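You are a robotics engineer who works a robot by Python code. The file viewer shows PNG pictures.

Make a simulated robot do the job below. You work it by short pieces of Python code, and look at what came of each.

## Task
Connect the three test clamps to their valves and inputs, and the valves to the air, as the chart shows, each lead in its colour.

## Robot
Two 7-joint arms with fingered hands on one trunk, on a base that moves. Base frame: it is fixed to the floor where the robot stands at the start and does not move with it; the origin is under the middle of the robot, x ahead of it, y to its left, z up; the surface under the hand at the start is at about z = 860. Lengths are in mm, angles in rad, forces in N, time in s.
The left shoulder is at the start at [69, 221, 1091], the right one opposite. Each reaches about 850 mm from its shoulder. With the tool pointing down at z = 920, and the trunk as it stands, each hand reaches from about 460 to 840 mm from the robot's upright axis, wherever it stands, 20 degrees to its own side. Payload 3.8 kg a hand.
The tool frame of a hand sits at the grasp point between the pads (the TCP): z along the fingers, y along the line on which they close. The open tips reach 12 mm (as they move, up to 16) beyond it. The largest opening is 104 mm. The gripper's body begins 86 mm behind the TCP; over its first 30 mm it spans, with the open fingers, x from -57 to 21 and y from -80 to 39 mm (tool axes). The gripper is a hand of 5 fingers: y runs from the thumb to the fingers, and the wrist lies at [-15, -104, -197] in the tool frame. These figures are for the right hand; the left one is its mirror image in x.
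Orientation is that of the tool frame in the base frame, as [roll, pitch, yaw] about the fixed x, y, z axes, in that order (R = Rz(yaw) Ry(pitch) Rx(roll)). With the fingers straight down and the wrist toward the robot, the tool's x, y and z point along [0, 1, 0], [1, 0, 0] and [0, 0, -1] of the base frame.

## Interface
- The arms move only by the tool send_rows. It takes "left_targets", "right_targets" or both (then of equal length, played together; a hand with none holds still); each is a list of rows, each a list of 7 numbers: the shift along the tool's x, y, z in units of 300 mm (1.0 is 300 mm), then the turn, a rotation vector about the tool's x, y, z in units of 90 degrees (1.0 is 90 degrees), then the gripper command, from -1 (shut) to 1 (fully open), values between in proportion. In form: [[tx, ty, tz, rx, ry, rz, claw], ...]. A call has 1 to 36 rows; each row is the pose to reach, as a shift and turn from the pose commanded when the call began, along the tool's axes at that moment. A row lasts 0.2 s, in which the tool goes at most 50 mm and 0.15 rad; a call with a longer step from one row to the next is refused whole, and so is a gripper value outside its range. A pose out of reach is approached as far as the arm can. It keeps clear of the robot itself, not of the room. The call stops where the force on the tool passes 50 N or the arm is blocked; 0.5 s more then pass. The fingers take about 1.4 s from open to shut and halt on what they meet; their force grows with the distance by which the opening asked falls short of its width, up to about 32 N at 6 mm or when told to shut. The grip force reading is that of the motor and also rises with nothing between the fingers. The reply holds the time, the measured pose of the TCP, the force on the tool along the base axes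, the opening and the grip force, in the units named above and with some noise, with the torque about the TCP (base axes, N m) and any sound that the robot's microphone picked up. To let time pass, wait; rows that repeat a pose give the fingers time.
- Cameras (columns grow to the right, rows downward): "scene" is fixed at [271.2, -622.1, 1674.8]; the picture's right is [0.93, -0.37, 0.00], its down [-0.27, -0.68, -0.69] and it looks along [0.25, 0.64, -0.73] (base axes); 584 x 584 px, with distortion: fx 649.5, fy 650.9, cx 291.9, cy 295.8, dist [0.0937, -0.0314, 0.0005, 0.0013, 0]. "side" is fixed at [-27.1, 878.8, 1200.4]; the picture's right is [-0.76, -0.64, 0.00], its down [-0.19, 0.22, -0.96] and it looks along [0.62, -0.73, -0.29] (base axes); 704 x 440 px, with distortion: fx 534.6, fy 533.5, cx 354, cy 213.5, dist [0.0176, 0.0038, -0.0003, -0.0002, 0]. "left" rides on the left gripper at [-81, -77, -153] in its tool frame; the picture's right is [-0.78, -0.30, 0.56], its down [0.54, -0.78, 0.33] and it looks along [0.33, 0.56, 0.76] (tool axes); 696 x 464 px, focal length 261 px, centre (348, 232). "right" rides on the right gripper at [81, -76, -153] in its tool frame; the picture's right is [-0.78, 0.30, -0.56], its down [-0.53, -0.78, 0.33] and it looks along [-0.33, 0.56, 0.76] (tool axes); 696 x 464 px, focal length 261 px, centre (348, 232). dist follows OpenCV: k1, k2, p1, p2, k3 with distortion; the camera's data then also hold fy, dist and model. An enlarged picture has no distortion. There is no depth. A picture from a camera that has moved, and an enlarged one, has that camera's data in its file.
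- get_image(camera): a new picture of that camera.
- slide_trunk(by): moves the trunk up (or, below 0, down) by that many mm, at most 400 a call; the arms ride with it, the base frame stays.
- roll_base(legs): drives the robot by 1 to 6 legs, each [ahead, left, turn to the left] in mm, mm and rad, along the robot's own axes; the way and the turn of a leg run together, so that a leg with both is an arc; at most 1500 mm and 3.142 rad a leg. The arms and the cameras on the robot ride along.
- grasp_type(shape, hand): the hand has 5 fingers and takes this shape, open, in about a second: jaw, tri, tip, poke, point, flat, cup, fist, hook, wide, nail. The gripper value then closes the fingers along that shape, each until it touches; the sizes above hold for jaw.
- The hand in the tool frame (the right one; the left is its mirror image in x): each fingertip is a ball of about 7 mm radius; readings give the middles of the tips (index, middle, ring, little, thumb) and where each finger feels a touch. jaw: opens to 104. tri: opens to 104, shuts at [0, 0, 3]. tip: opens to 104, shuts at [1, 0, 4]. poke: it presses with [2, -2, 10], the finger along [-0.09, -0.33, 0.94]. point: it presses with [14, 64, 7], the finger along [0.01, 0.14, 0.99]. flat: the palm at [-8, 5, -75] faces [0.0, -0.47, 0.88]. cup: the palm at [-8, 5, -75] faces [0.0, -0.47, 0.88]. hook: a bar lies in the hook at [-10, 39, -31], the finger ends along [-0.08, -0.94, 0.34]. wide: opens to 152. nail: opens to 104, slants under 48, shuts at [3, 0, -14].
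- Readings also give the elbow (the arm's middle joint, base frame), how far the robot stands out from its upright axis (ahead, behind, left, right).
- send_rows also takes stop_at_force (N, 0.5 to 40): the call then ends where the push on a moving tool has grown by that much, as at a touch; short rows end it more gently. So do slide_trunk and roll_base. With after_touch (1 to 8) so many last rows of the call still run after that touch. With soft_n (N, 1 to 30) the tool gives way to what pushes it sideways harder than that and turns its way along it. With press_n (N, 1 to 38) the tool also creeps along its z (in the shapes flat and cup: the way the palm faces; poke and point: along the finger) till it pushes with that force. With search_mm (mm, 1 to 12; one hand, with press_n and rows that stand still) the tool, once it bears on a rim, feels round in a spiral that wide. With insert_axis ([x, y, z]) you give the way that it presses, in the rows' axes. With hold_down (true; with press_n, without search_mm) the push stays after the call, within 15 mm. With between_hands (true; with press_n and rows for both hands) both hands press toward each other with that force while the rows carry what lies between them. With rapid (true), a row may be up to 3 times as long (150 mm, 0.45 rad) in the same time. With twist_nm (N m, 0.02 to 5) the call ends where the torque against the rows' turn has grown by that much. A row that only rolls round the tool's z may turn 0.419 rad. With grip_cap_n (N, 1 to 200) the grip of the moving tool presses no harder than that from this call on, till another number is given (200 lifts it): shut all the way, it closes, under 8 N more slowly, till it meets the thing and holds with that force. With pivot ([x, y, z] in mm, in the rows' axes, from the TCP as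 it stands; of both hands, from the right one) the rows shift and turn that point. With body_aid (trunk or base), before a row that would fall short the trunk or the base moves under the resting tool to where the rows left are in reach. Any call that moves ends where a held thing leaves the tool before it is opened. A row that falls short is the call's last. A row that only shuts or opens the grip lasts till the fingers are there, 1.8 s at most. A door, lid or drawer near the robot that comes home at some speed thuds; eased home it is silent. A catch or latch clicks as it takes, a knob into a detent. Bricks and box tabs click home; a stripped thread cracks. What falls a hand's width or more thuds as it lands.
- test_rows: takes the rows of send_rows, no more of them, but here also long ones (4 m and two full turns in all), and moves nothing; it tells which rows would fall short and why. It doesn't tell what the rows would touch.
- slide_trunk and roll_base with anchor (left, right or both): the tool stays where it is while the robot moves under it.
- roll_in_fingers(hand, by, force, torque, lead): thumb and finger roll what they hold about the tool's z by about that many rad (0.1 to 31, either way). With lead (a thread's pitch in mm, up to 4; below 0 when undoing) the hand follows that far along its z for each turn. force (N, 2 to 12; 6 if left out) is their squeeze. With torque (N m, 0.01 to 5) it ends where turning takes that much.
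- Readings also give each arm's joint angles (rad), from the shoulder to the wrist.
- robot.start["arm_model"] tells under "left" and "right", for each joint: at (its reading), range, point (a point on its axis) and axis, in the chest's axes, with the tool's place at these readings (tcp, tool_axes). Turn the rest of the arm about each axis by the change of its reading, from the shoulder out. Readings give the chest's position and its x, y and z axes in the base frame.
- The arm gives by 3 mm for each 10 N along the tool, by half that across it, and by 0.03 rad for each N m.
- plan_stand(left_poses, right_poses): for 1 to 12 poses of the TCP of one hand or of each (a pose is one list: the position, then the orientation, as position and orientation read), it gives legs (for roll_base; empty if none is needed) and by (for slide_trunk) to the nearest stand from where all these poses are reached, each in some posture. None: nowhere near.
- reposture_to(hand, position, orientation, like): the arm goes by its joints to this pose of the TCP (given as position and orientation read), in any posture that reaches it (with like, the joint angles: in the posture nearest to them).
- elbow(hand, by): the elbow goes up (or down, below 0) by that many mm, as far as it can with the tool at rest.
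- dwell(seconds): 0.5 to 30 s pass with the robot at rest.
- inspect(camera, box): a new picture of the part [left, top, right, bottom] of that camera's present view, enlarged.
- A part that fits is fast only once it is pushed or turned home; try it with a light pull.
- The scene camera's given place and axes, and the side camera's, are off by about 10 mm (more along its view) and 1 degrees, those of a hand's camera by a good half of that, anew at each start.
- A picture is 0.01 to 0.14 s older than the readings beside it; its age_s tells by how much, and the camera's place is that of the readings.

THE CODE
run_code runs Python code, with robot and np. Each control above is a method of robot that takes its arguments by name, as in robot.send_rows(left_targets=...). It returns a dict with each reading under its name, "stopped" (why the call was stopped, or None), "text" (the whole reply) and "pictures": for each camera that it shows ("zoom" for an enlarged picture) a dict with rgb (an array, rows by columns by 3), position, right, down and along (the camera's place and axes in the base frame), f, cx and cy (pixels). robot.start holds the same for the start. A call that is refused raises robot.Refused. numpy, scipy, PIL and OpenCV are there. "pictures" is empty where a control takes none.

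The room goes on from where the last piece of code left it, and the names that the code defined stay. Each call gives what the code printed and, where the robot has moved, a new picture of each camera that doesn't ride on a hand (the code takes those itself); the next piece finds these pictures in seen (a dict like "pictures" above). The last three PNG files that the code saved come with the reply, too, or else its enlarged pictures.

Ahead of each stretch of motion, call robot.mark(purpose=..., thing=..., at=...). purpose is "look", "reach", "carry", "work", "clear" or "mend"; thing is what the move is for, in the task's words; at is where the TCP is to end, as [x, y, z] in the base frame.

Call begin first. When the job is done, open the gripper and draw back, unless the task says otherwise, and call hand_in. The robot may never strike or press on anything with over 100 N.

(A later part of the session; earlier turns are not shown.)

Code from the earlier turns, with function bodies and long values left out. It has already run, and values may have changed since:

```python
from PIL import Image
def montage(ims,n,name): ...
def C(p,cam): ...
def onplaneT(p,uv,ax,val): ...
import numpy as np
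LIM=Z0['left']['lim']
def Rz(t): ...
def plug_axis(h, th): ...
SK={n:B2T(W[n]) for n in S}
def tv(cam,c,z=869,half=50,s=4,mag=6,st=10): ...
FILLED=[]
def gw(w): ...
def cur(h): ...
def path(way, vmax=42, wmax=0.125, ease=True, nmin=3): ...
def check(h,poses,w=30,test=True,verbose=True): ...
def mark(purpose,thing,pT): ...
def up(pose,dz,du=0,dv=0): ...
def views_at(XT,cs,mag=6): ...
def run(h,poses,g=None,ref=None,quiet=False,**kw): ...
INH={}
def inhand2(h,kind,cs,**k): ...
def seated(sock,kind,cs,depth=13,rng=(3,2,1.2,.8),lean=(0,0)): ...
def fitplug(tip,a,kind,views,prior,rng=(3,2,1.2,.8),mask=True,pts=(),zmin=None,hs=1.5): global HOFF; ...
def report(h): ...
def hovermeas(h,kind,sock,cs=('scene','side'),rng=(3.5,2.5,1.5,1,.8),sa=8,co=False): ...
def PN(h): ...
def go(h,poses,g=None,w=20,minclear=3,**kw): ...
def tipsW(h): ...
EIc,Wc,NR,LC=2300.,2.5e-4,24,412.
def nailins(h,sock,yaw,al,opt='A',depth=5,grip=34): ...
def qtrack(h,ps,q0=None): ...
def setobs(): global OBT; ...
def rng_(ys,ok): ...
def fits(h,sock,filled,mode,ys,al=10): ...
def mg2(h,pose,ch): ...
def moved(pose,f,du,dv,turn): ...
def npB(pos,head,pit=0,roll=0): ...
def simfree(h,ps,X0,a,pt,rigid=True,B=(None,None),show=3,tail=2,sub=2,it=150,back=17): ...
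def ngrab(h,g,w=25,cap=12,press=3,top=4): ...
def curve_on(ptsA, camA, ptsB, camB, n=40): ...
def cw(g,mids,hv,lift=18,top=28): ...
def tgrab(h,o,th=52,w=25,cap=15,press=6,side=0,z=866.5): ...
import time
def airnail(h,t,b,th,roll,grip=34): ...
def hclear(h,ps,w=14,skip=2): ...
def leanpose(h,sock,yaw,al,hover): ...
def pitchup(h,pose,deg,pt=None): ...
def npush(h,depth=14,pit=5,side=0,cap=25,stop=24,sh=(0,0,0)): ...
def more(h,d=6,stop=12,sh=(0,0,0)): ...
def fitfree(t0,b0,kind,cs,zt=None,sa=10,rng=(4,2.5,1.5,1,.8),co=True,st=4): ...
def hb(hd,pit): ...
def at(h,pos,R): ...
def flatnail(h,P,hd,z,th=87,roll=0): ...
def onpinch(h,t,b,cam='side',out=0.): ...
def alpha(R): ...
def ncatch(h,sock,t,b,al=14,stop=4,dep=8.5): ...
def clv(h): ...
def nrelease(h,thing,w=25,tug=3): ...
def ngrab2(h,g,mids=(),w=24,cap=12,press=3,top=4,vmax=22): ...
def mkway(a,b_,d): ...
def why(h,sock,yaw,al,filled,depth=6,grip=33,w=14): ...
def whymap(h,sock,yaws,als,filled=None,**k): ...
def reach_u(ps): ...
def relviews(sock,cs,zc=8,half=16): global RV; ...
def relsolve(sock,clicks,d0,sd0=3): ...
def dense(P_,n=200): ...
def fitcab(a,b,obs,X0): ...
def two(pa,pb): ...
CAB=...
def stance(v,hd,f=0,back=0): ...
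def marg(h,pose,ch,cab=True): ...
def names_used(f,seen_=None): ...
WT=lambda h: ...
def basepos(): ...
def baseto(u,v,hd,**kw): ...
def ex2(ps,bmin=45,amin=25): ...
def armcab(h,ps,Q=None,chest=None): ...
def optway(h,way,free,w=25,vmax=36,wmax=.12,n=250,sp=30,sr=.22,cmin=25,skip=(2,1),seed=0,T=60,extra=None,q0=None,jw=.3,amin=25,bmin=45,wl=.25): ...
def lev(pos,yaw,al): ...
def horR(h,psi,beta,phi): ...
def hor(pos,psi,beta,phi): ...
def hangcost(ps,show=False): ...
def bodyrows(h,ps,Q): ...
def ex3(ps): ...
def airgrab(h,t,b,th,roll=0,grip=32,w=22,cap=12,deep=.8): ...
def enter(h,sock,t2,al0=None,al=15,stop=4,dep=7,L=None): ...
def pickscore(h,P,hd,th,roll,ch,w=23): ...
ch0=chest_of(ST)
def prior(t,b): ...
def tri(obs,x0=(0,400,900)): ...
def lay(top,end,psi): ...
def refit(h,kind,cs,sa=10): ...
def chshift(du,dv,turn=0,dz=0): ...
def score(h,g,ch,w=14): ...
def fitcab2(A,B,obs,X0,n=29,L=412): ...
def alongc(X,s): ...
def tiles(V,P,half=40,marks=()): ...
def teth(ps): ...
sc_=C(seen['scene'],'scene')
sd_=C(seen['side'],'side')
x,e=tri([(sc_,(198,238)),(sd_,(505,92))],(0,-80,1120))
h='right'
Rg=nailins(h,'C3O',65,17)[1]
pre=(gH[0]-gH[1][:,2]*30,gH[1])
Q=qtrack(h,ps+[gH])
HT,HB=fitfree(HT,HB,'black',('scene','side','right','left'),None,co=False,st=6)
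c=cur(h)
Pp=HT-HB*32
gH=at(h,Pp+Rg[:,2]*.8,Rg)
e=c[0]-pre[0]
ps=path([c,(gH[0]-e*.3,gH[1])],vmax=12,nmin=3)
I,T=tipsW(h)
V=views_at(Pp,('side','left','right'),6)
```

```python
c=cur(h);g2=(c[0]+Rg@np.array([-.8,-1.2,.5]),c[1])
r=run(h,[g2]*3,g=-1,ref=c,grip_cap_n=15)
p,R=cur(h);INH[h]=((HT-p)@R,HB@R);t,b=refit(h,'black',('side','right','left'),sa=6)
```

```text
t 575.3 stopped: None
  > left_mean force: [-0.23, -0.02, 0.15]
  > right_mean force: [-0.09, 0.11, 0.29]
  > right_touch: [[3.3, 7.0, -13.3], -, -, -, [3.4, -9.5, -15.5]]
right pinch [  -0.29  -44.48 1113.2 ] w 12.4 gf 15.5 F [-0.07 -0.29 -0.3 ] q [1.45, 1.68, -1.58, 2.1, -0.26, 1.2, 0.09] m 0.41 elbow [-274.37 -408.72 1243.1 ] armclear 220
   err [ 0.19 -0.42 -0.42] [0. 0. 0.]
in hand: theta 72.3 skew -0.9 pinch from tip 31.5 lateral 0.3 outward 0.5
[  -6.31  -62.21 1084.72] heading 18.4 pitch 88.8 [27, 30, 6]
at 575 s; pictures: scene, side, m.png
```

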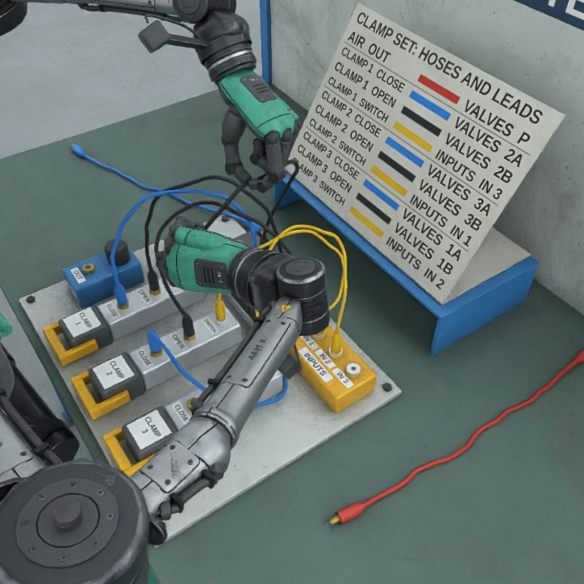

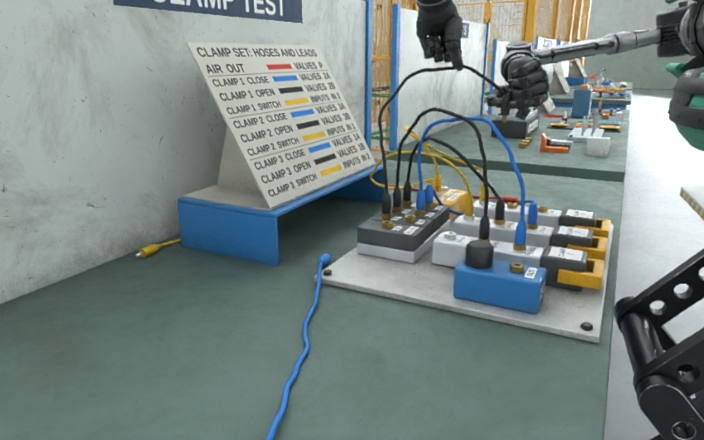

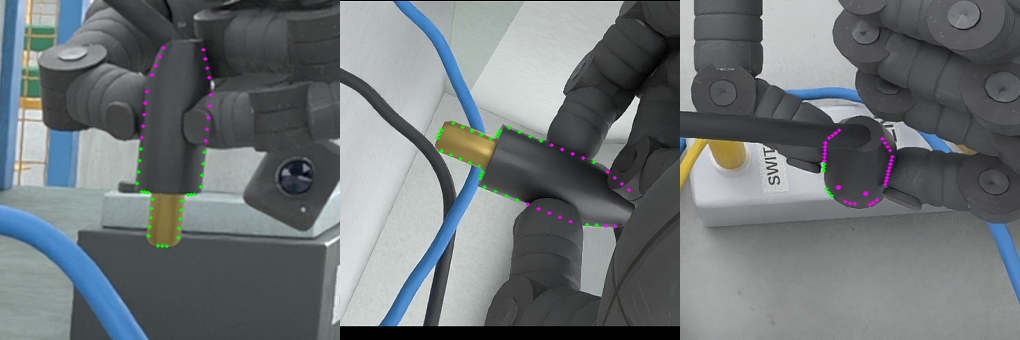

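```python
h='left';c=cur(h);e1=(c[0]-c[1][:,2]*40+[0,15,0],Rz(np.radians(-8))@c[1])
mark('clear','black lead for clamp 3 OPEN',e1[0])
ps=[c,c]+path([c,e1],vmax=18,nmin=3);r=run(h,ps,g=gw(28),ref=c)
h='right';c=cur(h);hov=leanpose(h,'C3O',53,17,12)
ps=path([c,hor((-22,-125,1045),58,17,0),up(hov,22),hov],vmax=30);Q=qtrack(h,ps);print(np.minimum(Q-LIM[:,0],LIM[:,1]-Q).min(1).round(2),hclear(h,ps).round(),armcab(h,ps,Q).min())
mark('carry','black lead for clamp 3 OPEN',hov[0])
r=go(h,ps,-1,w=12,ref=c);time.sleep(1.2)
t,b=hovermeas(h,'black','C3O',cs=('scene','side','left'),co=True)
```

```text
t 577.9 stopped: None
  > right_touch: [[2.5, 6.6, -13.0], -, -, -, [2.9, -9.0, -14.1]]
left pinch [  85.49  -36.99 1198.04] w 28.2 gf 0.1 F [-0.27  0.58  0.3 ] q [1.87, -0.01, -1.49, 1.01, -0.87, 1.23, 2.72] m 0.28 elbow [ -93.08  325.54 1315.1 ] armclear 295
   err [-0.27  0.43 -2.03] [-0.32 -0.12  0.07]
[0.41 0.42 0.44 0.46 0.48 0.51 0.53 0.57 0.58] [105. 100.  91.  81.  67.  52.  35.  24.  22.] 171.95748439986605
9 rows; min: hand 43@8, plugs 21@8, arm 110@8, other 106@0, body 180@0, joint% 41@0 cl2  jump 0.10 qend [1.29, 1.71, -1.91, 1.93, -0.18, 1.1, -0.43]
t 580.1 stopped: None
  > right_touch: [[2.5, 8.1, -13.1], -, -, -, [3.5, -9.7, -14.7]]
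right pinch [ -12.73 -116.92  960.18] w 8.9 gf 14.8 F [-0.58  0.14 -0.5 ] q [1.27, 1.71, -1.89, 1.94, -0.18, 1.11, -0.43] m 0.58 elbow [-288.56 -408.65 1236.  ] armclear 108
   err [-0.57 -0.66 -0.78] [-0.23 -0.11  0.12]
in hand: theta 72.4 skew -2.2 pinch from tip 31.1 lateral -0.5 outward 0.4
tip-socket [ 1.17 -0.07 11.6 ] lean [ 2.23 -1.12] edges [0, 21, 11, 29] sd [0.27 1.27 0.42 0.63 1.05] [array([-0.94,  1.17, -0.11]), array([-0.94, -1.29, -1.5 ])]
at 580 s; pictures: scene, side, m.png
```

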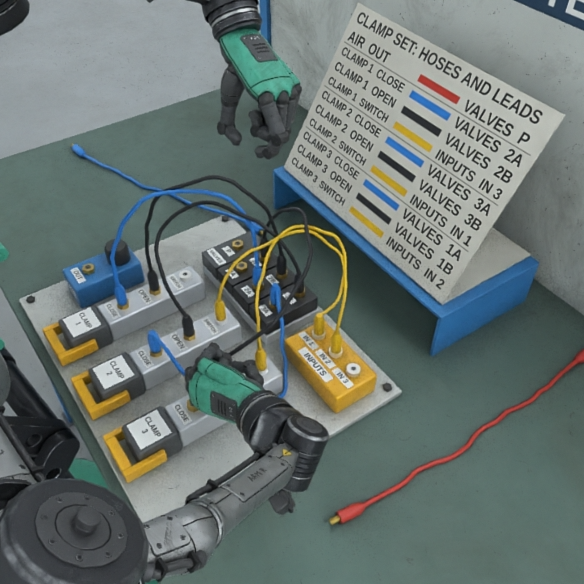

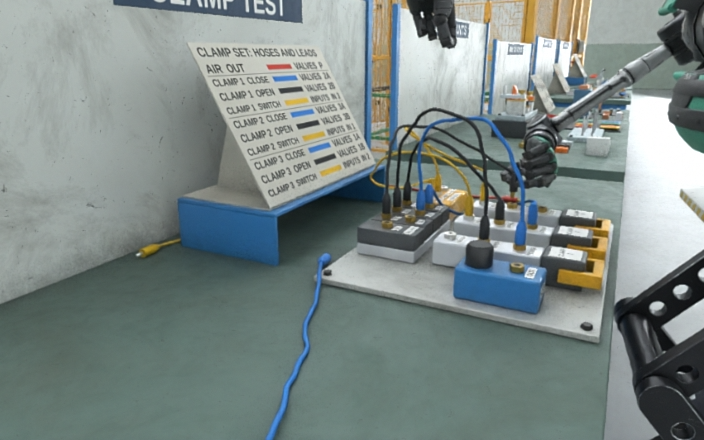

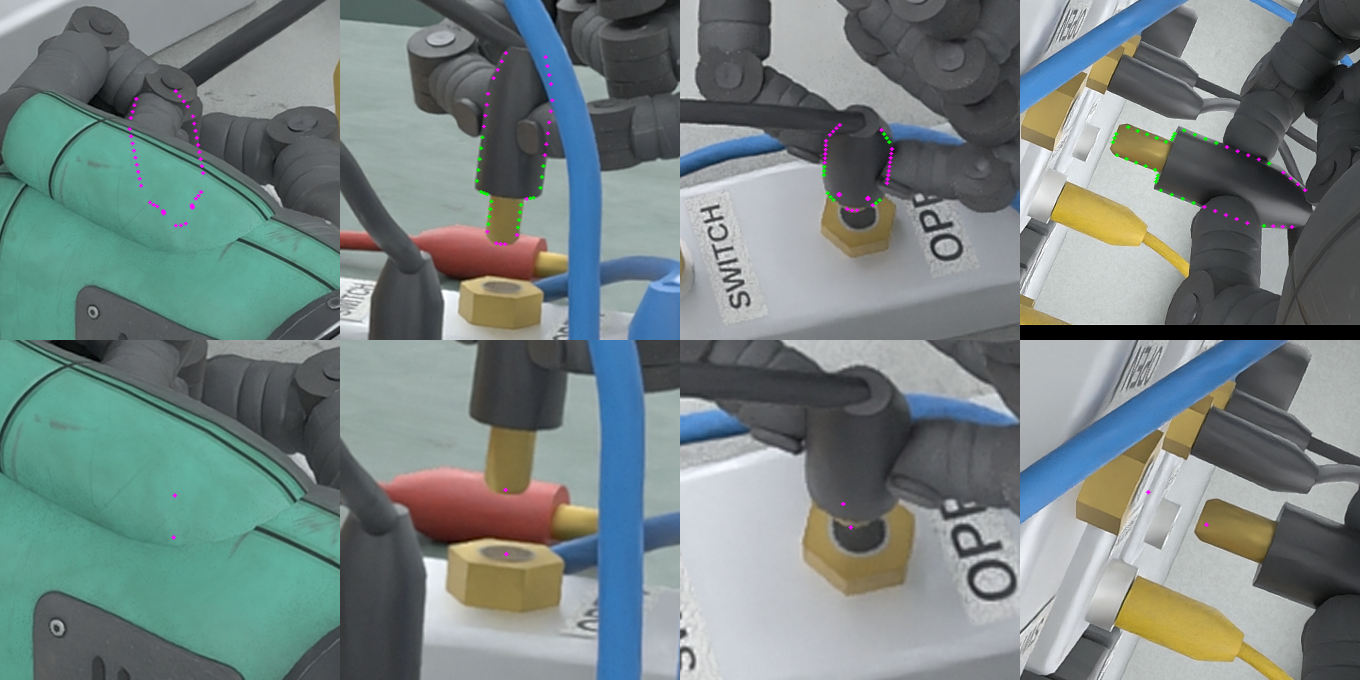

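```python
relviews('C3O',('side','left','right'),zc=7,half=16)
```

```text
at 580 s; pictures: a.png
```

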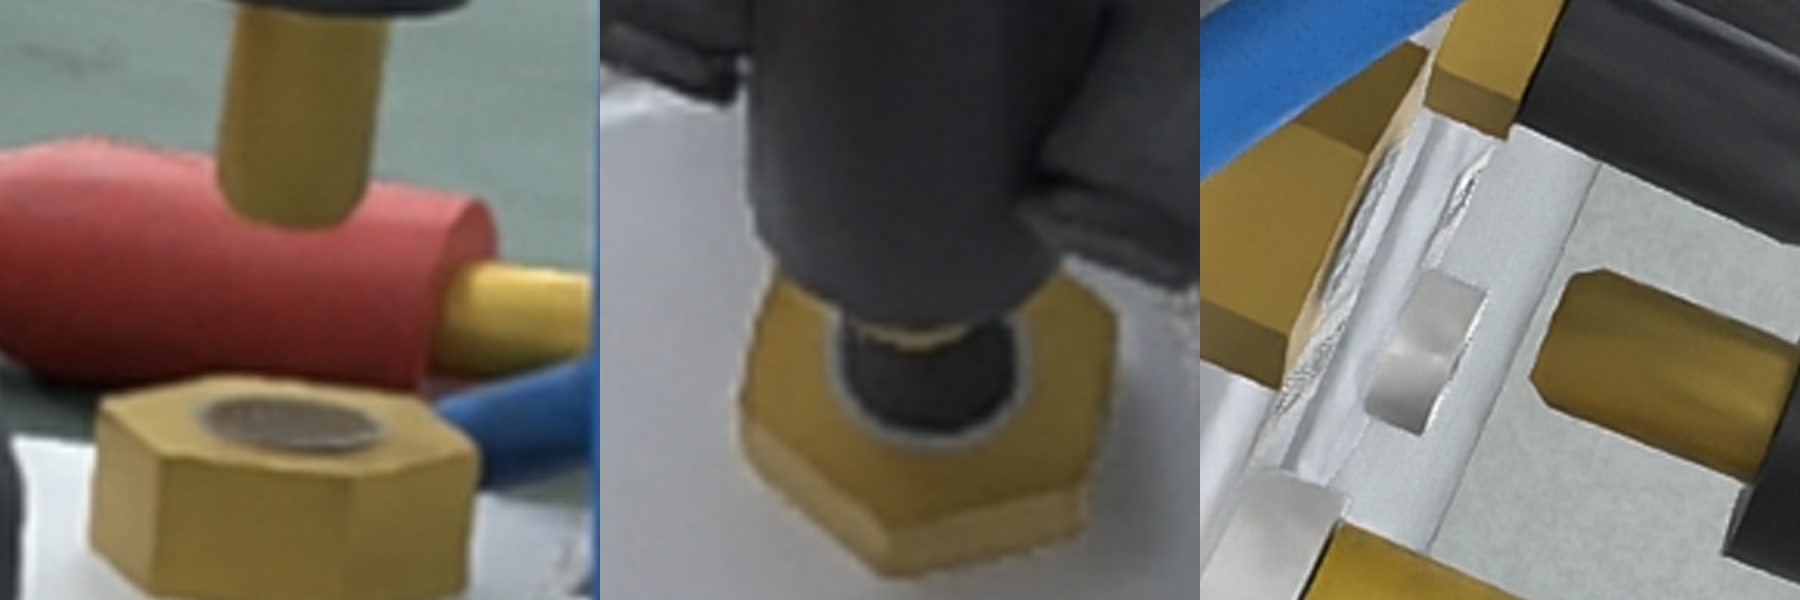

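```python
t2=relsolve('C3O',[((294,423),(292,216)),((929,349),(912,283)),((1362,218),(1552,327))],t-SK['C3O'])
mark('work','black lead into clamp 3 OPEN',SK['C3O']+[0,0,22])
r=enter(h,'C3O',t2,al0=17.5,al=17.5,stop=4.5)
relviews('C3O',('side','left','right'),zc=10,half=22)
```

```text
offset [ 1.13  0.63 11.5 ] sd [0.15 0.28 0.2 ] res [-0.5 -0.2 -0.7 -0.1  0.3 -1.2 -0.   0.2 -0. ]
L 31.2 lean now [3.3 0.3] at entry [ 3.1 -0. ]
clear [19. 16. 13. 13. 10.  9.  7.  7.  7.  7.  6.]
t 582.8 stopped: None
  > right_touch: [[3.1, 7.3, -14.0], -, -, -, [2.0, -9.1, -13.6]]
right pinch [ -12.94 -116.88  943.25] w 8.9 gf 14.8 F [-1.38 -0.18  3.7 ] q [1.25, 1.68, -1.92, 1.91, -0.17, 1.09, -0.46] m 0.61 elbow [-280.41 -411.97 1231.6 ] armclear 94
   err [-0.86  0.55  1.64] [-0.14  0.14  0.22]
pinch over socket [-1.8   0.69 26.44]
at 583 s; pictures: scene, side, a.png
```

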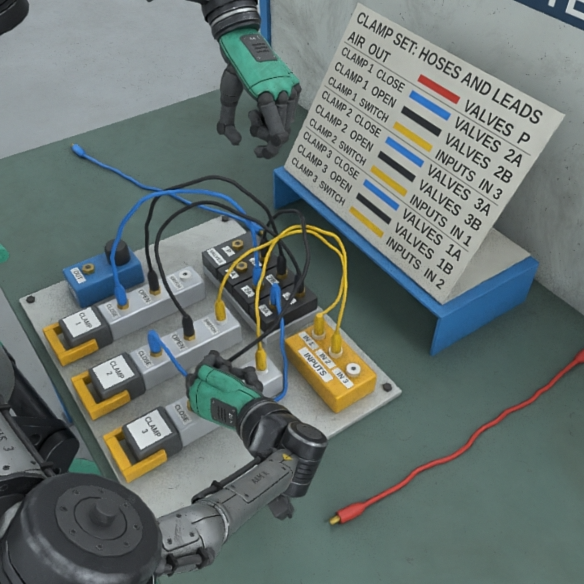

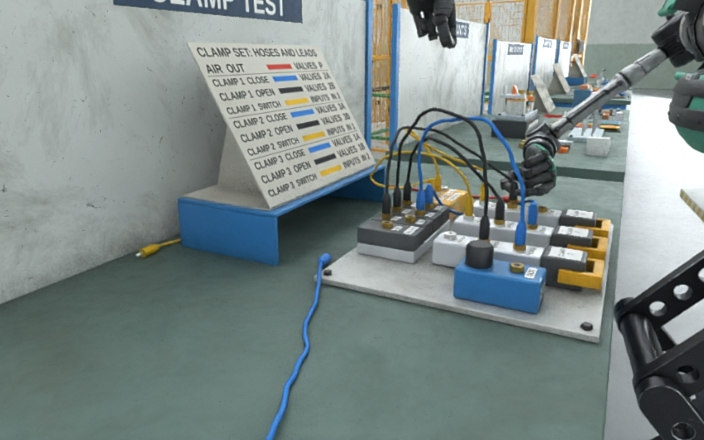

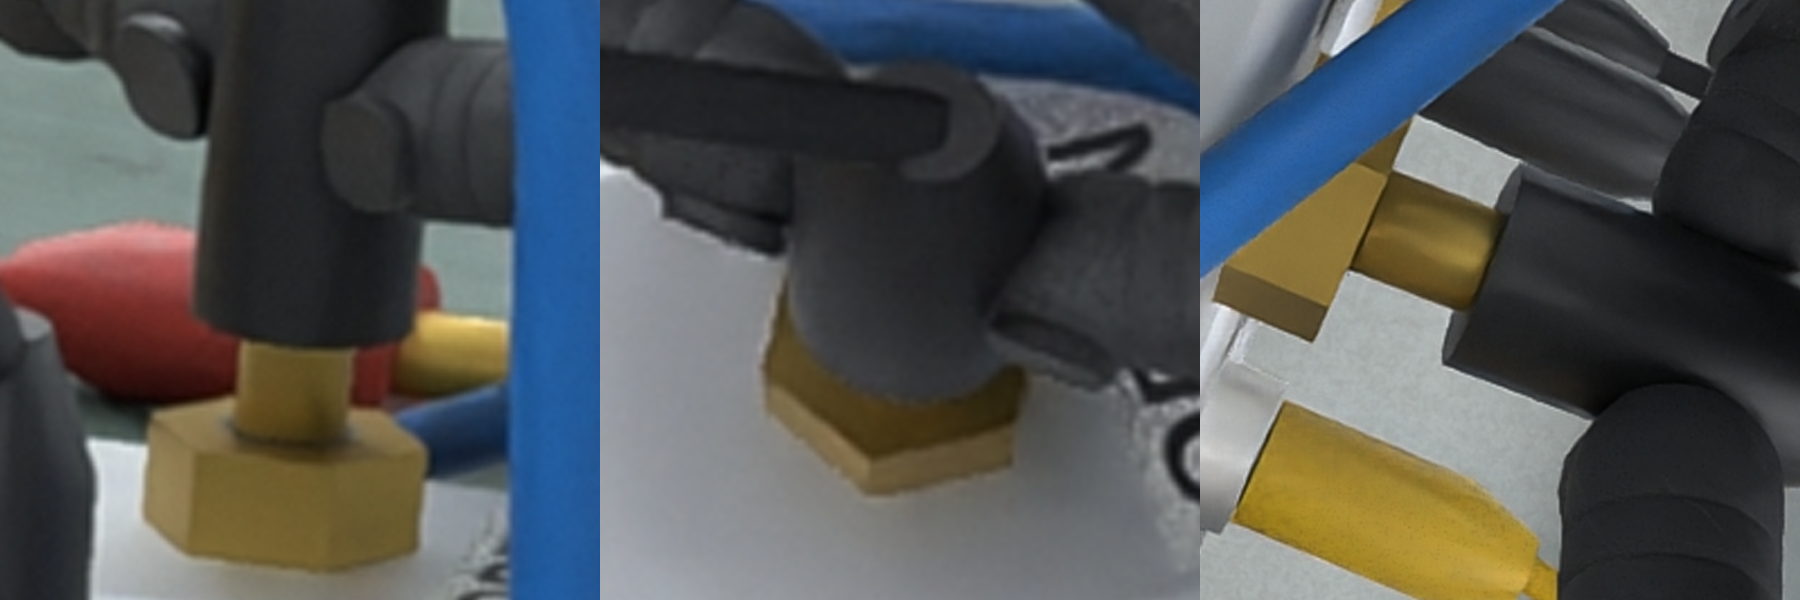

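```python
r=npush(h,16,4,side=2.5,stop=22,sh=(1.2,-.5,0));I,T=tipsW(h);print((I+T)/2-SK['C3O'])
```

```text
clear [-3.75]
t 584.9 stopped: None
  > right_touch: [[3.0, 7.3, -12.7], -, -, -, [0.7, -7.4, -13.7]]
  > heard: snap
right pinch [ -12.55 -118.08  931.42] w 8.6 gf 25.1 F [-3.13  0.66 17.3 ] q [1.23, 1.66, -1.9, 1.89, -0.21, 1.07, -0.39] m 0.62 elbow [-274.38 -406.65 1232.8 ] armclear 95
   err [-2.51  1.18  5.4 ] [ 0.35 -0.08 -0.15]
[3.9, 11.6, -13.8] [0.6, -12.7, -16.4]
[-1.47 -0.71 15.68]
at 585 s; pictures: scene, side
```

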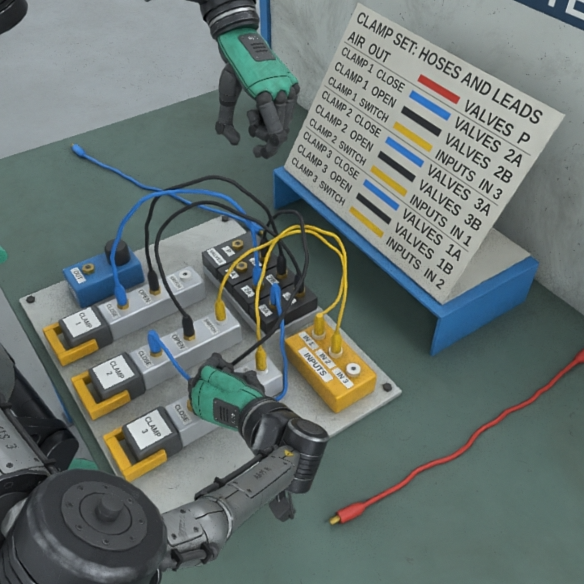

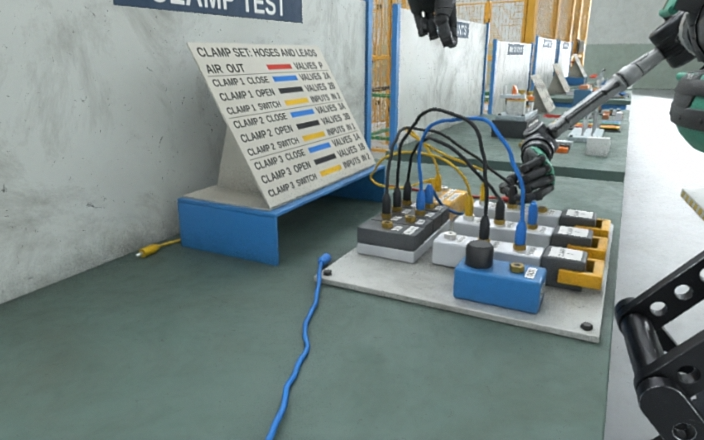

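```python
h='right';r=nrelease(h,'black lead in clamp 3 OPEN',w=21,tug=2.5);FILLED.append('C3O')
c=cur(h);z=c[1][:,2]
b1=(c[0]-z*30+[0,0,10],c[1]);b2=hor((-50,-190,1010),58,20,0);b3=hor((-45,-205,1075),66,18,0)
ps=path([c,b1,b2,b3],vmax=34);Q=qtrack(h,ps);print(hclear(h,ps,22).round(),np.minimum(Q-LIM[:,0],LIM[:,1]-Q).min(1).round(2))
mark('clear','black lead in clamp 3 OPEN',b3[0])
r=go(h,ps,gw(22),w=22,minclear=-5,ref=c)
t,b,tl=seated('C3O','black',('scene','side','right'));montage(tl,3,'m.png')
r1=robot.inspect(camera='scene',box=[90,160,370,440]);r2=robot.inspect(camera='side',box=[350,90,550,290])
Image.fromarray(r1['pictures']['zoom']['rgb']).save('a.png');Image.fromarray(r2['pictures']['zoom']['rgb']).save('b.png')
```

```text
t 586.4 stopped: None
  > left_mean force: [-0.11, 0.39, 0.15]
  > right_mean force: [-0.32, 0.07, -0.21]
right pinch [ -13.19 -118.24  933.51] w 22.8 gf 0.0 F [-1.04 -0.88  0.5 ] q [1.23, 1.67, -1.89, 1.91, -0.22, 1.07, -0.39] m 0.61 elbow [-276.94 -407.88 1233.1 ] armclear 98
   err [ 1.85 -1.33 -5.8 ] [-0.15 -0.02 -0.15]
[ -1.  21.  48.  76. 104. 124. 130.] [0.59 0.56 0.58 0.6  0.5  0.43 0.41]
7 rows; min: hand 22@0, plugs 1@0, arm 102@0, other 209@6, body 193@1, joint% 41@6 cl2  jump 0.13 qend [1.23, 1.87, -1.54, 1.86, -0.26, 1.6, -0.19]
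t 588.5 stopped: None
right pinch [ -37.59 -188.46 1070.32] w 22.7 gf 0.1 F [-0.46  0.22 -0.9 ] q [1.43, 1.87, -1.7, 1.85, -0.31, 1.61, -0.14] m 0.40 elbow [-330.36 -410.38 1251.2 ] armclear 220
   err [ 0.54 -0.08 -1.14] [ 0.01  0.24 -0.34]
C3O depth 13.3 lean [-1.16  3.16] edges [0, 32, 34] sd [0.2  0.68 0.34 0.63 0.94]
at 588 s; pictures: scene, side, m.png, a.png, b.png
```

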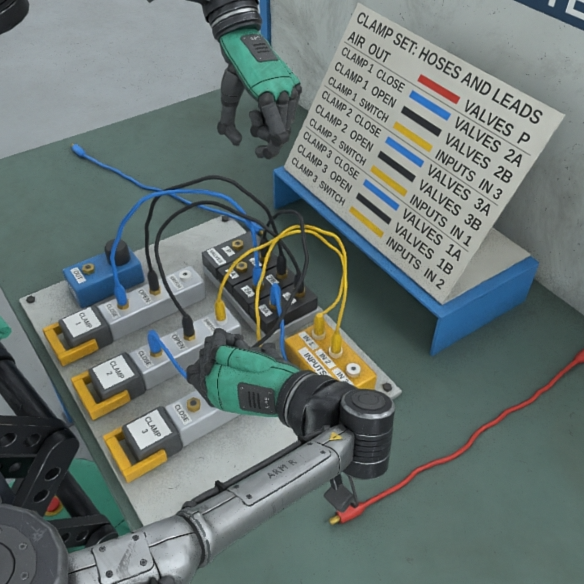

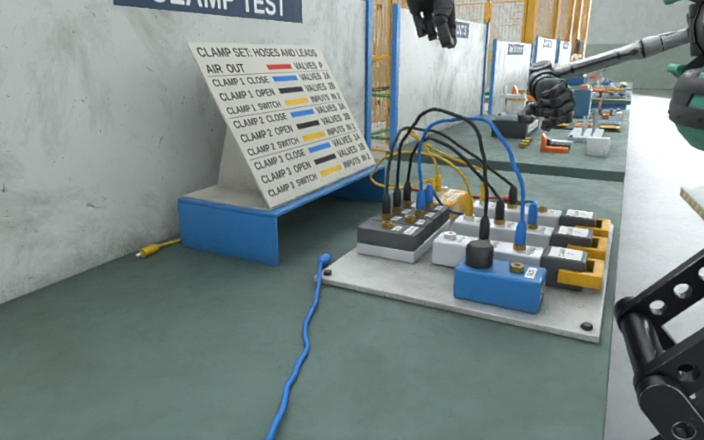

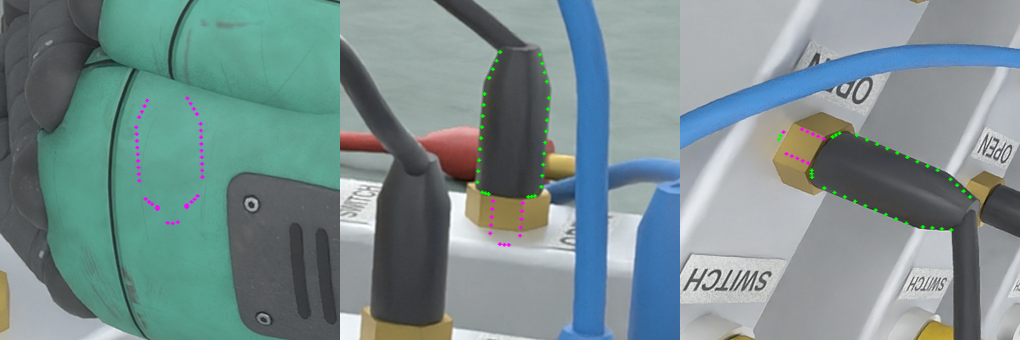

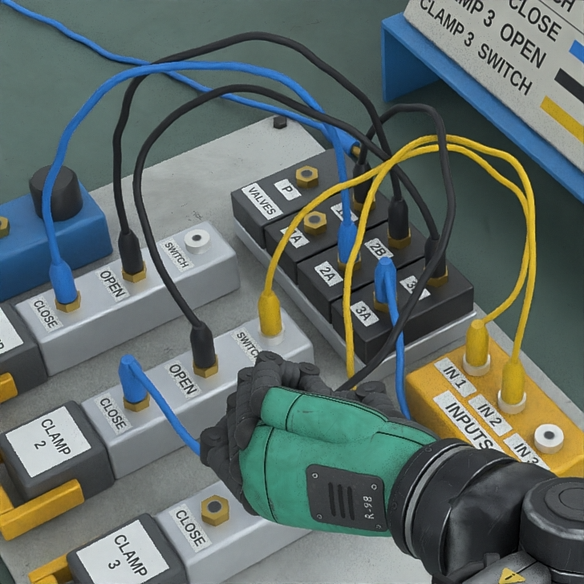

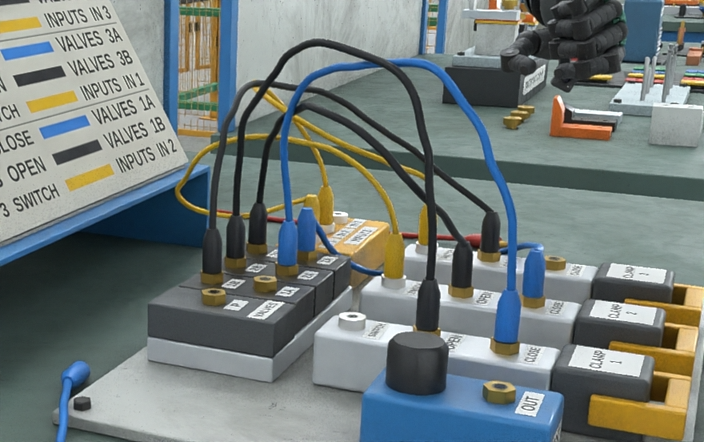

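```python
za=C(r1['pictures']['zoom'],'scene');zb=C(r2['pictures']['zoom'],'side')
X=fitcab('1B','C3O',[(za,[(361,165),(368,135),(388,110),(420,106),(438,120),(446,170),(450,210),(440,255),(415,300),(390,345),(350,385),(300,420)],1),(zb,[(212,228),(213,185),(222,135),(240,95),(260,83),(300,87),(340,103),(400,145),(450,185),(490,212)],1)],np.array([SK['1B']+[0,0,36],(165,30,1040),(140,-50,1050),(60,-110,1000),SK['C3O']+[0,0,36]]))
CAB.append(X);setobs()
h='left'
x,e=tri([(C(seen['scene'],'scene'),(78,151))],(30,620,868)) if 0 else (onplaneT(C(seen['scene'],'scene'),np.array([72,146]),2,868),0);print(x)
Image.fromarray(np.hstack([tv('scene',(35,610),half=60),tv('left',(35,610),half=60,mag=5)])).save('a.png')
for th in(72,80):
    for hd in(100,110):
        print(th,hd,score(h,flatnail(h,np.array([35,605.]),hd,868.3,th,-1.5),ch0))
whymap(h,'1A',range(-80,-19,10),(12,18,25))
```

```text
1B C3O rms 0.3 [[167, 43, 1012], [172, 6, 1048], [165, -41, 1066], [141, -87, 1059], [109, -122, 1038], [69, -137, 1009], [26, -139, 979]]
[ 38.75 631.42 868.  ]
72 100 0.36/216/246
72 110 0.33/231/280
80 100 0.41/224/262
80 110 0.31/237/292
1A -80   -3 plug  #10 |   -3 plug  #10 |   -3 plug  #10
1A -70    3 plug  #10 |    3 plug  #10 |    3 plug  #10
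1A -60   10 plug  #10 |   10 plug  #10 |   10 plug  #10
1A -50   13 panel #48 |   16 plug  #10 |   16 plug  #10
1A -40   13 panel #48 |   19 plug  #3  |   19 plug  #3 
1A -30    8 air   #48 |    5 air   #48 |   11 knob  #48
1A -20  -17 air   #48 |  -16 air   #48 |  -15 knob  #48
at 588 s; pictures: a.png
```

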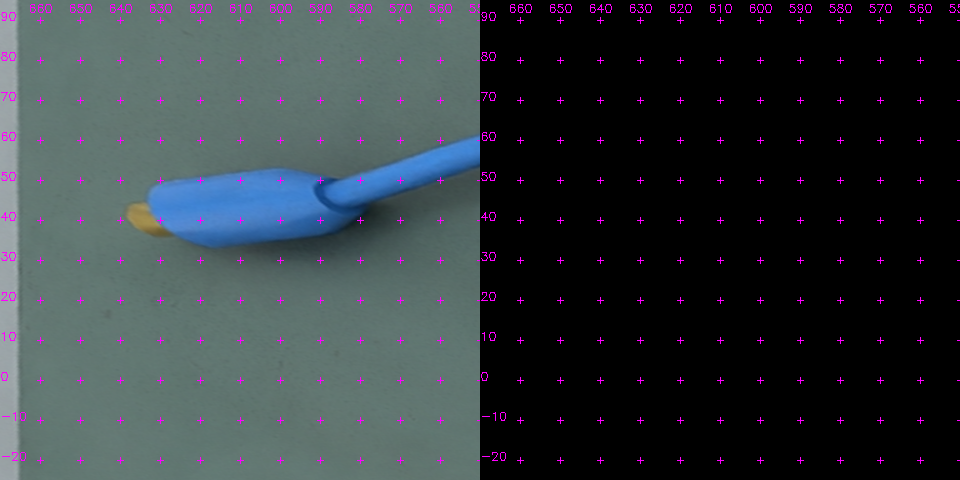

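```python
h='left';c=cur(h)
PT,PB_=fitfree(np.array([40,635,867.8]),hb(96,0),'blue',('scene',),860.3)
hd=np.degrees(np.arctan2(PB_[1],PB_[0]));TH=73
g=flatnail(h,PT-PB_*32,hd,868.3,TH,-1.5);pre=up(g,36)
way=[c,hor((85,200,1170),-20,95,0),hor((55,480,1020),-62,98,0),up(g,70),pre]
ps=optway(h,way,[1,2],w=23,n=120,T=25,sp=25,sr=.15)
mark('reach','blue lead for valve 1A and clamp 3 CLOSE',g[0])
r=go(h,ps,gw(23),w=23,ref=c);time.sleep(.4)
PT,PB_=fitfree(PT,PB_,'blue',('scene','left'),860.3,co=False)
```

```text
tip [ 40.38 635.75 867.63] pinch [ 44.58 602.02 868.32] heading 97.1 pitch 1.2 [38] [0.24 0.84 0.52 0.59 0.47]
opt: 116 tries J 10.2 rows 24 jm 0.22 clear 44 jump 0.14 armcab 229 body 105 qend [1.58, 0.61, -2.21, 0.78, -1.3, 1.74, 0.19] [[0.0, -0.7, -0.8, -0.3, 0.4, -1.1], [0.4, 0.3, -1.5, 0.1, -1.6, -0.3]] (True, 'every row is in reach')
24 rows; min: hand 37@23, plugs 201@8, arm 168@23, other 214@0, body 105@0, joint% 22@21 table  jump 0.14 qend [1.58, 0.61, -2.21, 0.78, -1.3, 1.74, 0.19]
t 593.8 stopped: None
left pinch [ 43.48 607.34 885.16] w 23.9 gf 0.1 F [-0.17 -0.68 -0.1 ] q [1.41, 0.66, -1.77, 0.77, -1.64, 1.87, 0.19] m 0.13 elbow [-155.11  507.76 1185.8 ] armclear 166
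   err [-0.42  0.16 -1.08] [-0.23  0.18 -0.19]
tip [ 40.42 633.14 867.47] pinch [ 44.26 599.36 867.87] heading 96.5 pitch 0.7 [19, 38] [0.32 1.18 0.45 0.22 0.49]
at 594 s; pictures: scene, side, m.png
```

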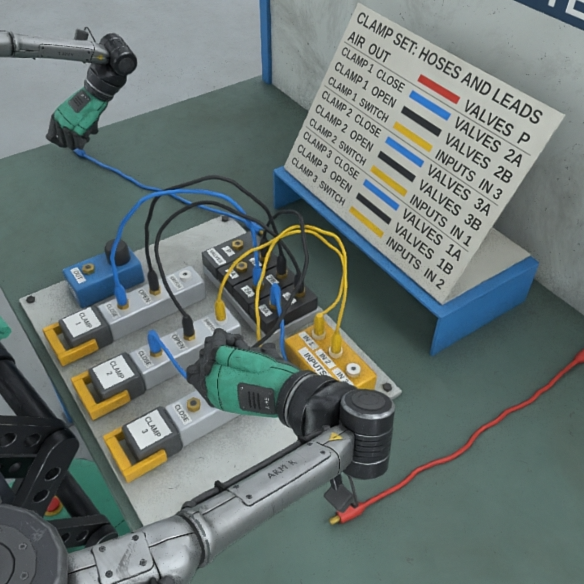

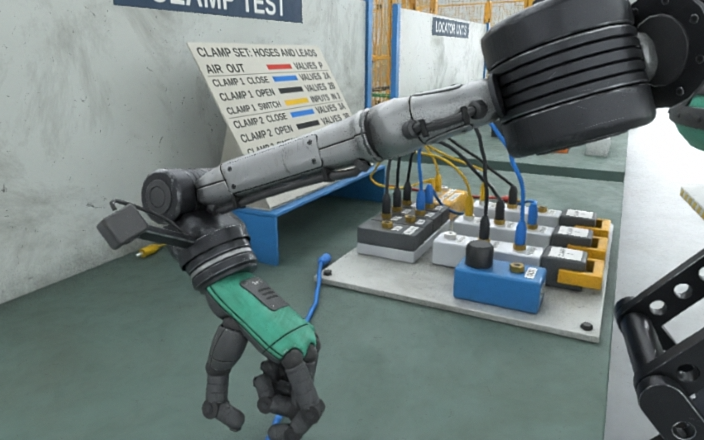

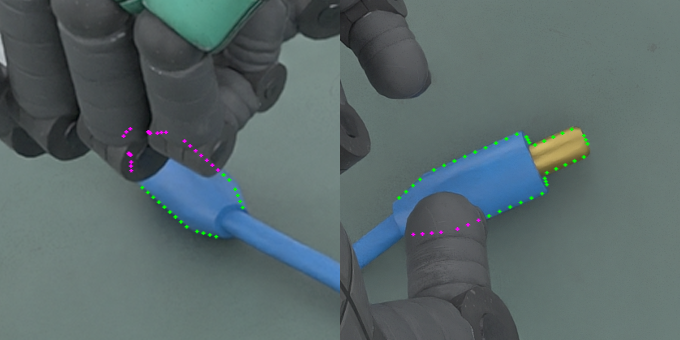

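```python
print(HOFF);PT,PB_=fitfree(PT,PB_,'blue',('left',),860.3,co=False)
hd=np.degrees(np.arctan2(PB_[1],PB_[0]));g=flatnail(h,PT-PB_*31.5,hd,868.3,TH,-1.5)
r=ngrab2(h,g,w=23,cap=12)
p,R=cur(h);INH[h]=((PT-p)@R,PB_@R);report(h)
t,b,tl=inhand2(h,'blue',('left',));report(h);montage(tl,1,'m.png')
```

```text
[array([0.61, 1.6 , 1.4 ])]
tip [ 40.74 634.7  867.66] pinch [ 44.49 600.91 868.49] heading 96.3 pitch 1.4 [38] [0.27 0.42 0.71 0.24 2.12]
4 rows; min: hand 5@3, plugs 421@3, arm 136@3, other 454@3, body 224@3, joint% 16@0 table  jump 0.06 qend [1.41, 0.59, -1.93, 0.68, -1.52, 1.77, 0.16]
t 594.8 stopped: None
left pinch [ 44.72 607.27 852.47] w 23.9 gf 0.1 F [0.24 0.56 0.1 ] q [1.35, 0.6, -1.78, 0.67, -1.65, 1.81, 0.16] m 0.20 elbow [-145.43  489.65 1169.  ] armclear 134
   err [ 0.88  0.67 -1.78] [ 0.09 -0.11  0.07]
t 597.7 stopped: None
  > left_mean force: [-0.15, -0.08, 1.9]
  > left_touch: [[-1.3, 9.0, -13.6], -, -, -, [-3.3, -8.9, -14.3]]
  > right_mean force: [-0.11, 0.02, -0.04]
left pinch [ 42.85 606.39 849.67] w 11.2 gf 12.1 F [-0.66  0.68  3.2 ] q [1.34, 0.6, -1.78, 0.66, -1.65, 1.8, 0.16] m 0.20 elbow [-149.86  491.76 1167.  ] armclear 130
   err [-0.28  0.33 -4.58] [ 0.09 -0.11  0.07]
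   tips [ -3.   10.7 -13.7] [ -2.7 -13.6 -15.6] z [867.0, 869.4]
in hand: theta 71.5 skew -0.0 pinch from tip 31.1 lateral -0.1 outward -0.2
tip [ 42.01 635.61 871.01] moved in hand [1.27 0.91 3.35] lean [-6.47 56.93] edges [34] sd [0.76 0.41 1.74 0.23 1.77]
in hand: theta 72.4 skew 0.1 pinch from tip 31.8 lateral -1.8 outward -3.0
at 598 s; pictures: scene, side, m.png
```

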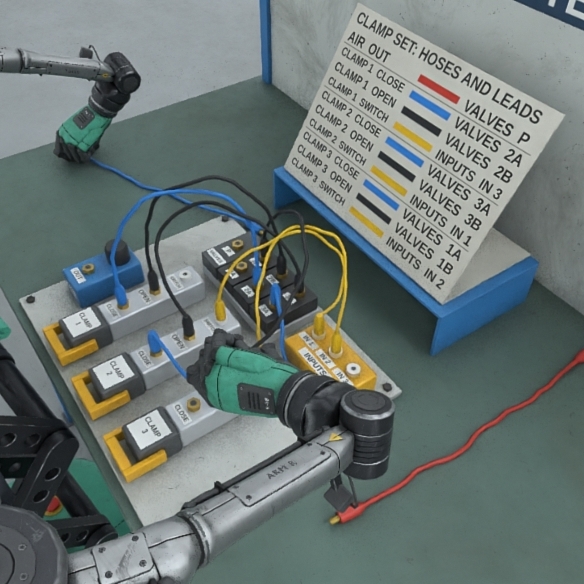

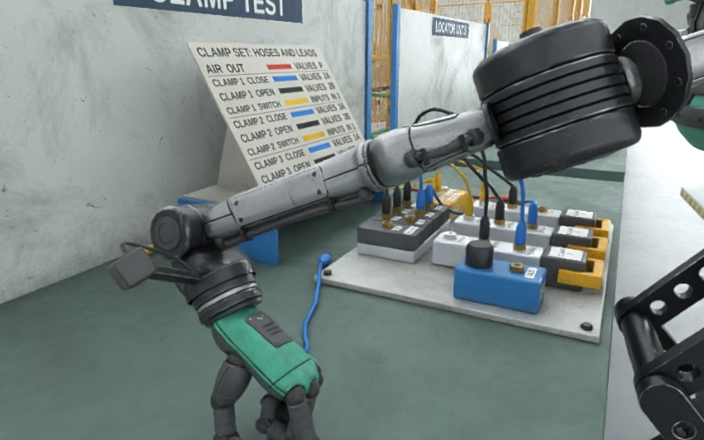

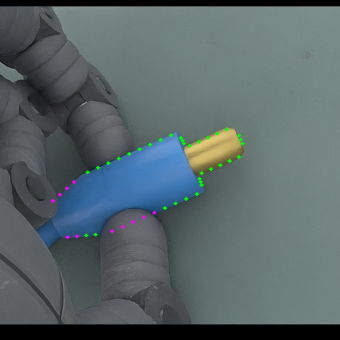

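```python
h='left';a=plug_axis(h,np.radians(72));INH[h]=(PN(h)+a*31.5,a);c=cur(h)
for pos in[(45,560,1000),(40,540,1120),(40,520,1225),(0,520,1225)]:
    print(pos,[(psi,beta,score(h,hor(pos,psi,beta,0),ch0)[:4]) for psi in(-70,-55,-40) for beta in(75,55,35)])
way=[c,up(c,14),hor((44,580,935),-78,98,0),hor((35,545,1080),-58,72,0),hor((25,525,1225),-45,50,0)]
ps=optway(h,way,[2,3,4],w=12,vmax=30,wmax=.1,n=150,sp=8,sr=.12,T=30,skip=(3,0),jw=.2)
X0=dense([(46,584,866),(75,500,863),(105,430,863),(135,380,863),(160,310,868),(190,255,875),(218,212,867)],NR+1)
out=simfree(h,ps,X0,INH[h][1],PN(h),rigid=False,show=3)
```

```text
(45, 560, 1000) [(-70, 75, '0.15'), (-70, 55, '0.04'), (-70, 35, '   -'), (-55, 75, '0.22'), (-55, 55, '0.21'), (-55, 35, '0.12'), (-40, 75, '0.33'), (-40, 55, '0.40'), (-40, 35, '0.41')]
(40, 540, 1120) [(-70, 75, '0.05'), (-70, 55, '   -'), (-70, 35, '   -'), (-55, 75, '0.13'), (-55, 55, '0.18'), (-55, 35, '0.14'), (-40, 75, '0.26'), (-40, 55, '0.38'), (-40, 35, '0.43')]
(40, 520, 1225) [(-70, 75, '   -'), (-70, 55, '   -'), (-70, 35, '   -'), (-55, 75, '   -'), (-55, 55, '0.03'), (-55, 35, '0.07'), (-40, 75, '0.11'), (-40, 55, '0.26'), (-40, 35, '0.37')]
(0, 520, 1225) [(-70, 75, '   -'), (-70, 55, '   -'), (-70, 35, '   -'), (-55, 75, '0.04'), (-55, 55, '0.10'), (-55, 35, '0.12'), (-40, 75, '0.16'), (-40, 55, '0.30'), (-40, 35, '0.39')]
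opt: 150 tries J 5.7 rows 15 jm 0.13 clear 64 jump 0.11 armcab 370 body 227 qend [2.07, 1.18, -1.81, 1.2, -0.61, 1.88, 0.64] [[-0.2, 0.4, -1.3, -0.2, -0.6, 0.0], [0.8, -1.3, -0.1, 0.2, -1.1, 0.3], [0.7, 0.0, -1.7, 0.6, -0.1, -0.2]] (True, 'every row is in reach')
0 [ 43. 603. 876.] piv 0 skew 0 q1 [ 82. 491. 865.] mid [124. 397. 863.] q3 [170. 305. 863.] end [219. 214. 862.] dir -62/2
3 [ 42. 580. 933.] piv 0 skew 0 q1 [ 84. 483. 887.] mid [127. 393. 864.] q3 [173. 301. 863.] end [221. 209. 862.] dir -62/2
6 [  42.  550. 1012.] piv 0 skew 0 q1 [ 83. 469. 951.] mid [125. 391. 897.] q3 [171. 304. 869.] end [219. 213. 862.] dir -62/3
9 [  40.  532. 1097.] piv 0 skew 0 q1 [  79.  465. 1028.] mid [116. 400. 958.] q3 [158. 324. 902.] end [204. 242. 861.] dir -61/21
12 [  33.  525. 1185.] piv 0 skew 0 q1 [  64.  477. 1107.] mid [  92.  431. 1019.] q3 [124. 377. 937.] end [161. 316. 862.] dir -59/45
15 [  30.  525. 1211.] piv 0 skew 0 q1 [  55.  487. 1129.] mid [  78.  451. 1035.] q3 [105. 407. 946.] end [136. 356. 862.] dir -58/53
at 598 s; pictures: scene, side
```

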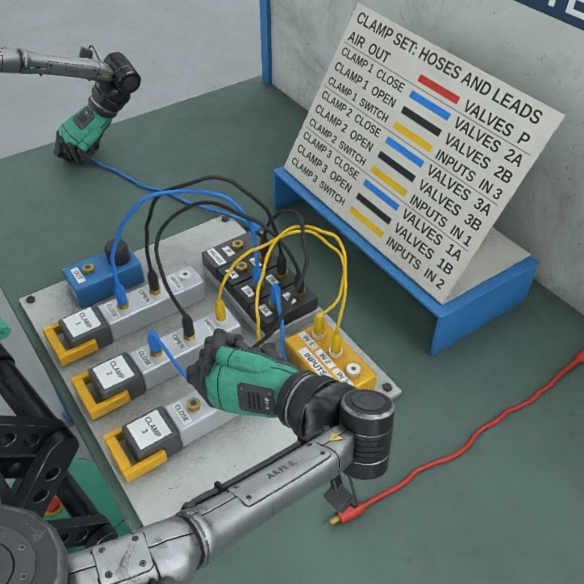

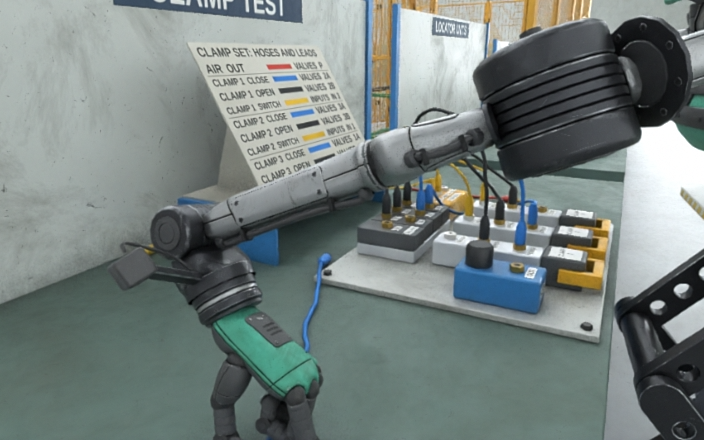

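```python
way=[c,up(c,14),hor((44,582,935),-76,96,0),hor((38,552,1080),-52,68,0),hor((32,535,1222),-36,46,0)]
ps=optway(h,way,[2,3],w=12,vmax=30,wmax=.1,n=80,sp=8,sr=.12,T=20,skip=(3,0),jw=.25)
mark('carry','blue lead for valve 1A',SK['1A']+[0,0,35])
r=go(h,ps,-1,w=12,ref=c,minclear=-3,grip_cap_n=18);time.sleep(.5)
t,b=refit(h,'blue',('left','side'),sa=15)
```

```text
opt: 80 tries J 5.5 rows 17 jm 0.20 clear 63 jump 0.20 armcab 370 body 227 qend [2.11, 1.27, -1.84, 1.25, -0.52, 1.75, 0.72] [[-1.3, -0.3, 0.3, 0.4, -1.7, -0.7], [1.5, 0.1, -1.1, 1.1, -0.6, 0.3]] (True, 'every row is in reach')
17 rows; min: hand 8@0, plugs 406@3, arm 139@0, other 456@0, body 227@0, joint% 20@0 table  jump 0.20 qend [2.11, 1.27, -1.84, 1.25, -0.52, 1.75, 0.72]
t 601.5 stopped: None
  > left_touch: [[-3.7, 7.5, -14.4], -, -, -, [-2.4, -9.2, -13.8]]
left pinch [  44.67  526.08 1209.85] w 9.4 gf 7.8 F [ 0.34  0.54 -0.7 ] q [1.61, 1.26, -1.17, 1.25, -0.7, 1.82, 0.83] m 0.19 elbow [-296.38  603.31 1254.1 ] armclear 321
   err [ 1.47 -0.16 -0.57] [0.01 0.34 0.09]
in hand: theta 74.7 skew 0.1 pinch from tip 35.8 lateral -0.5 outward -3.1
[  16.56  548.31 1191.83] heading 144.6 pitch 59.1 [34, 33]
at 602 s; pictures: scene, side, m.png
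```

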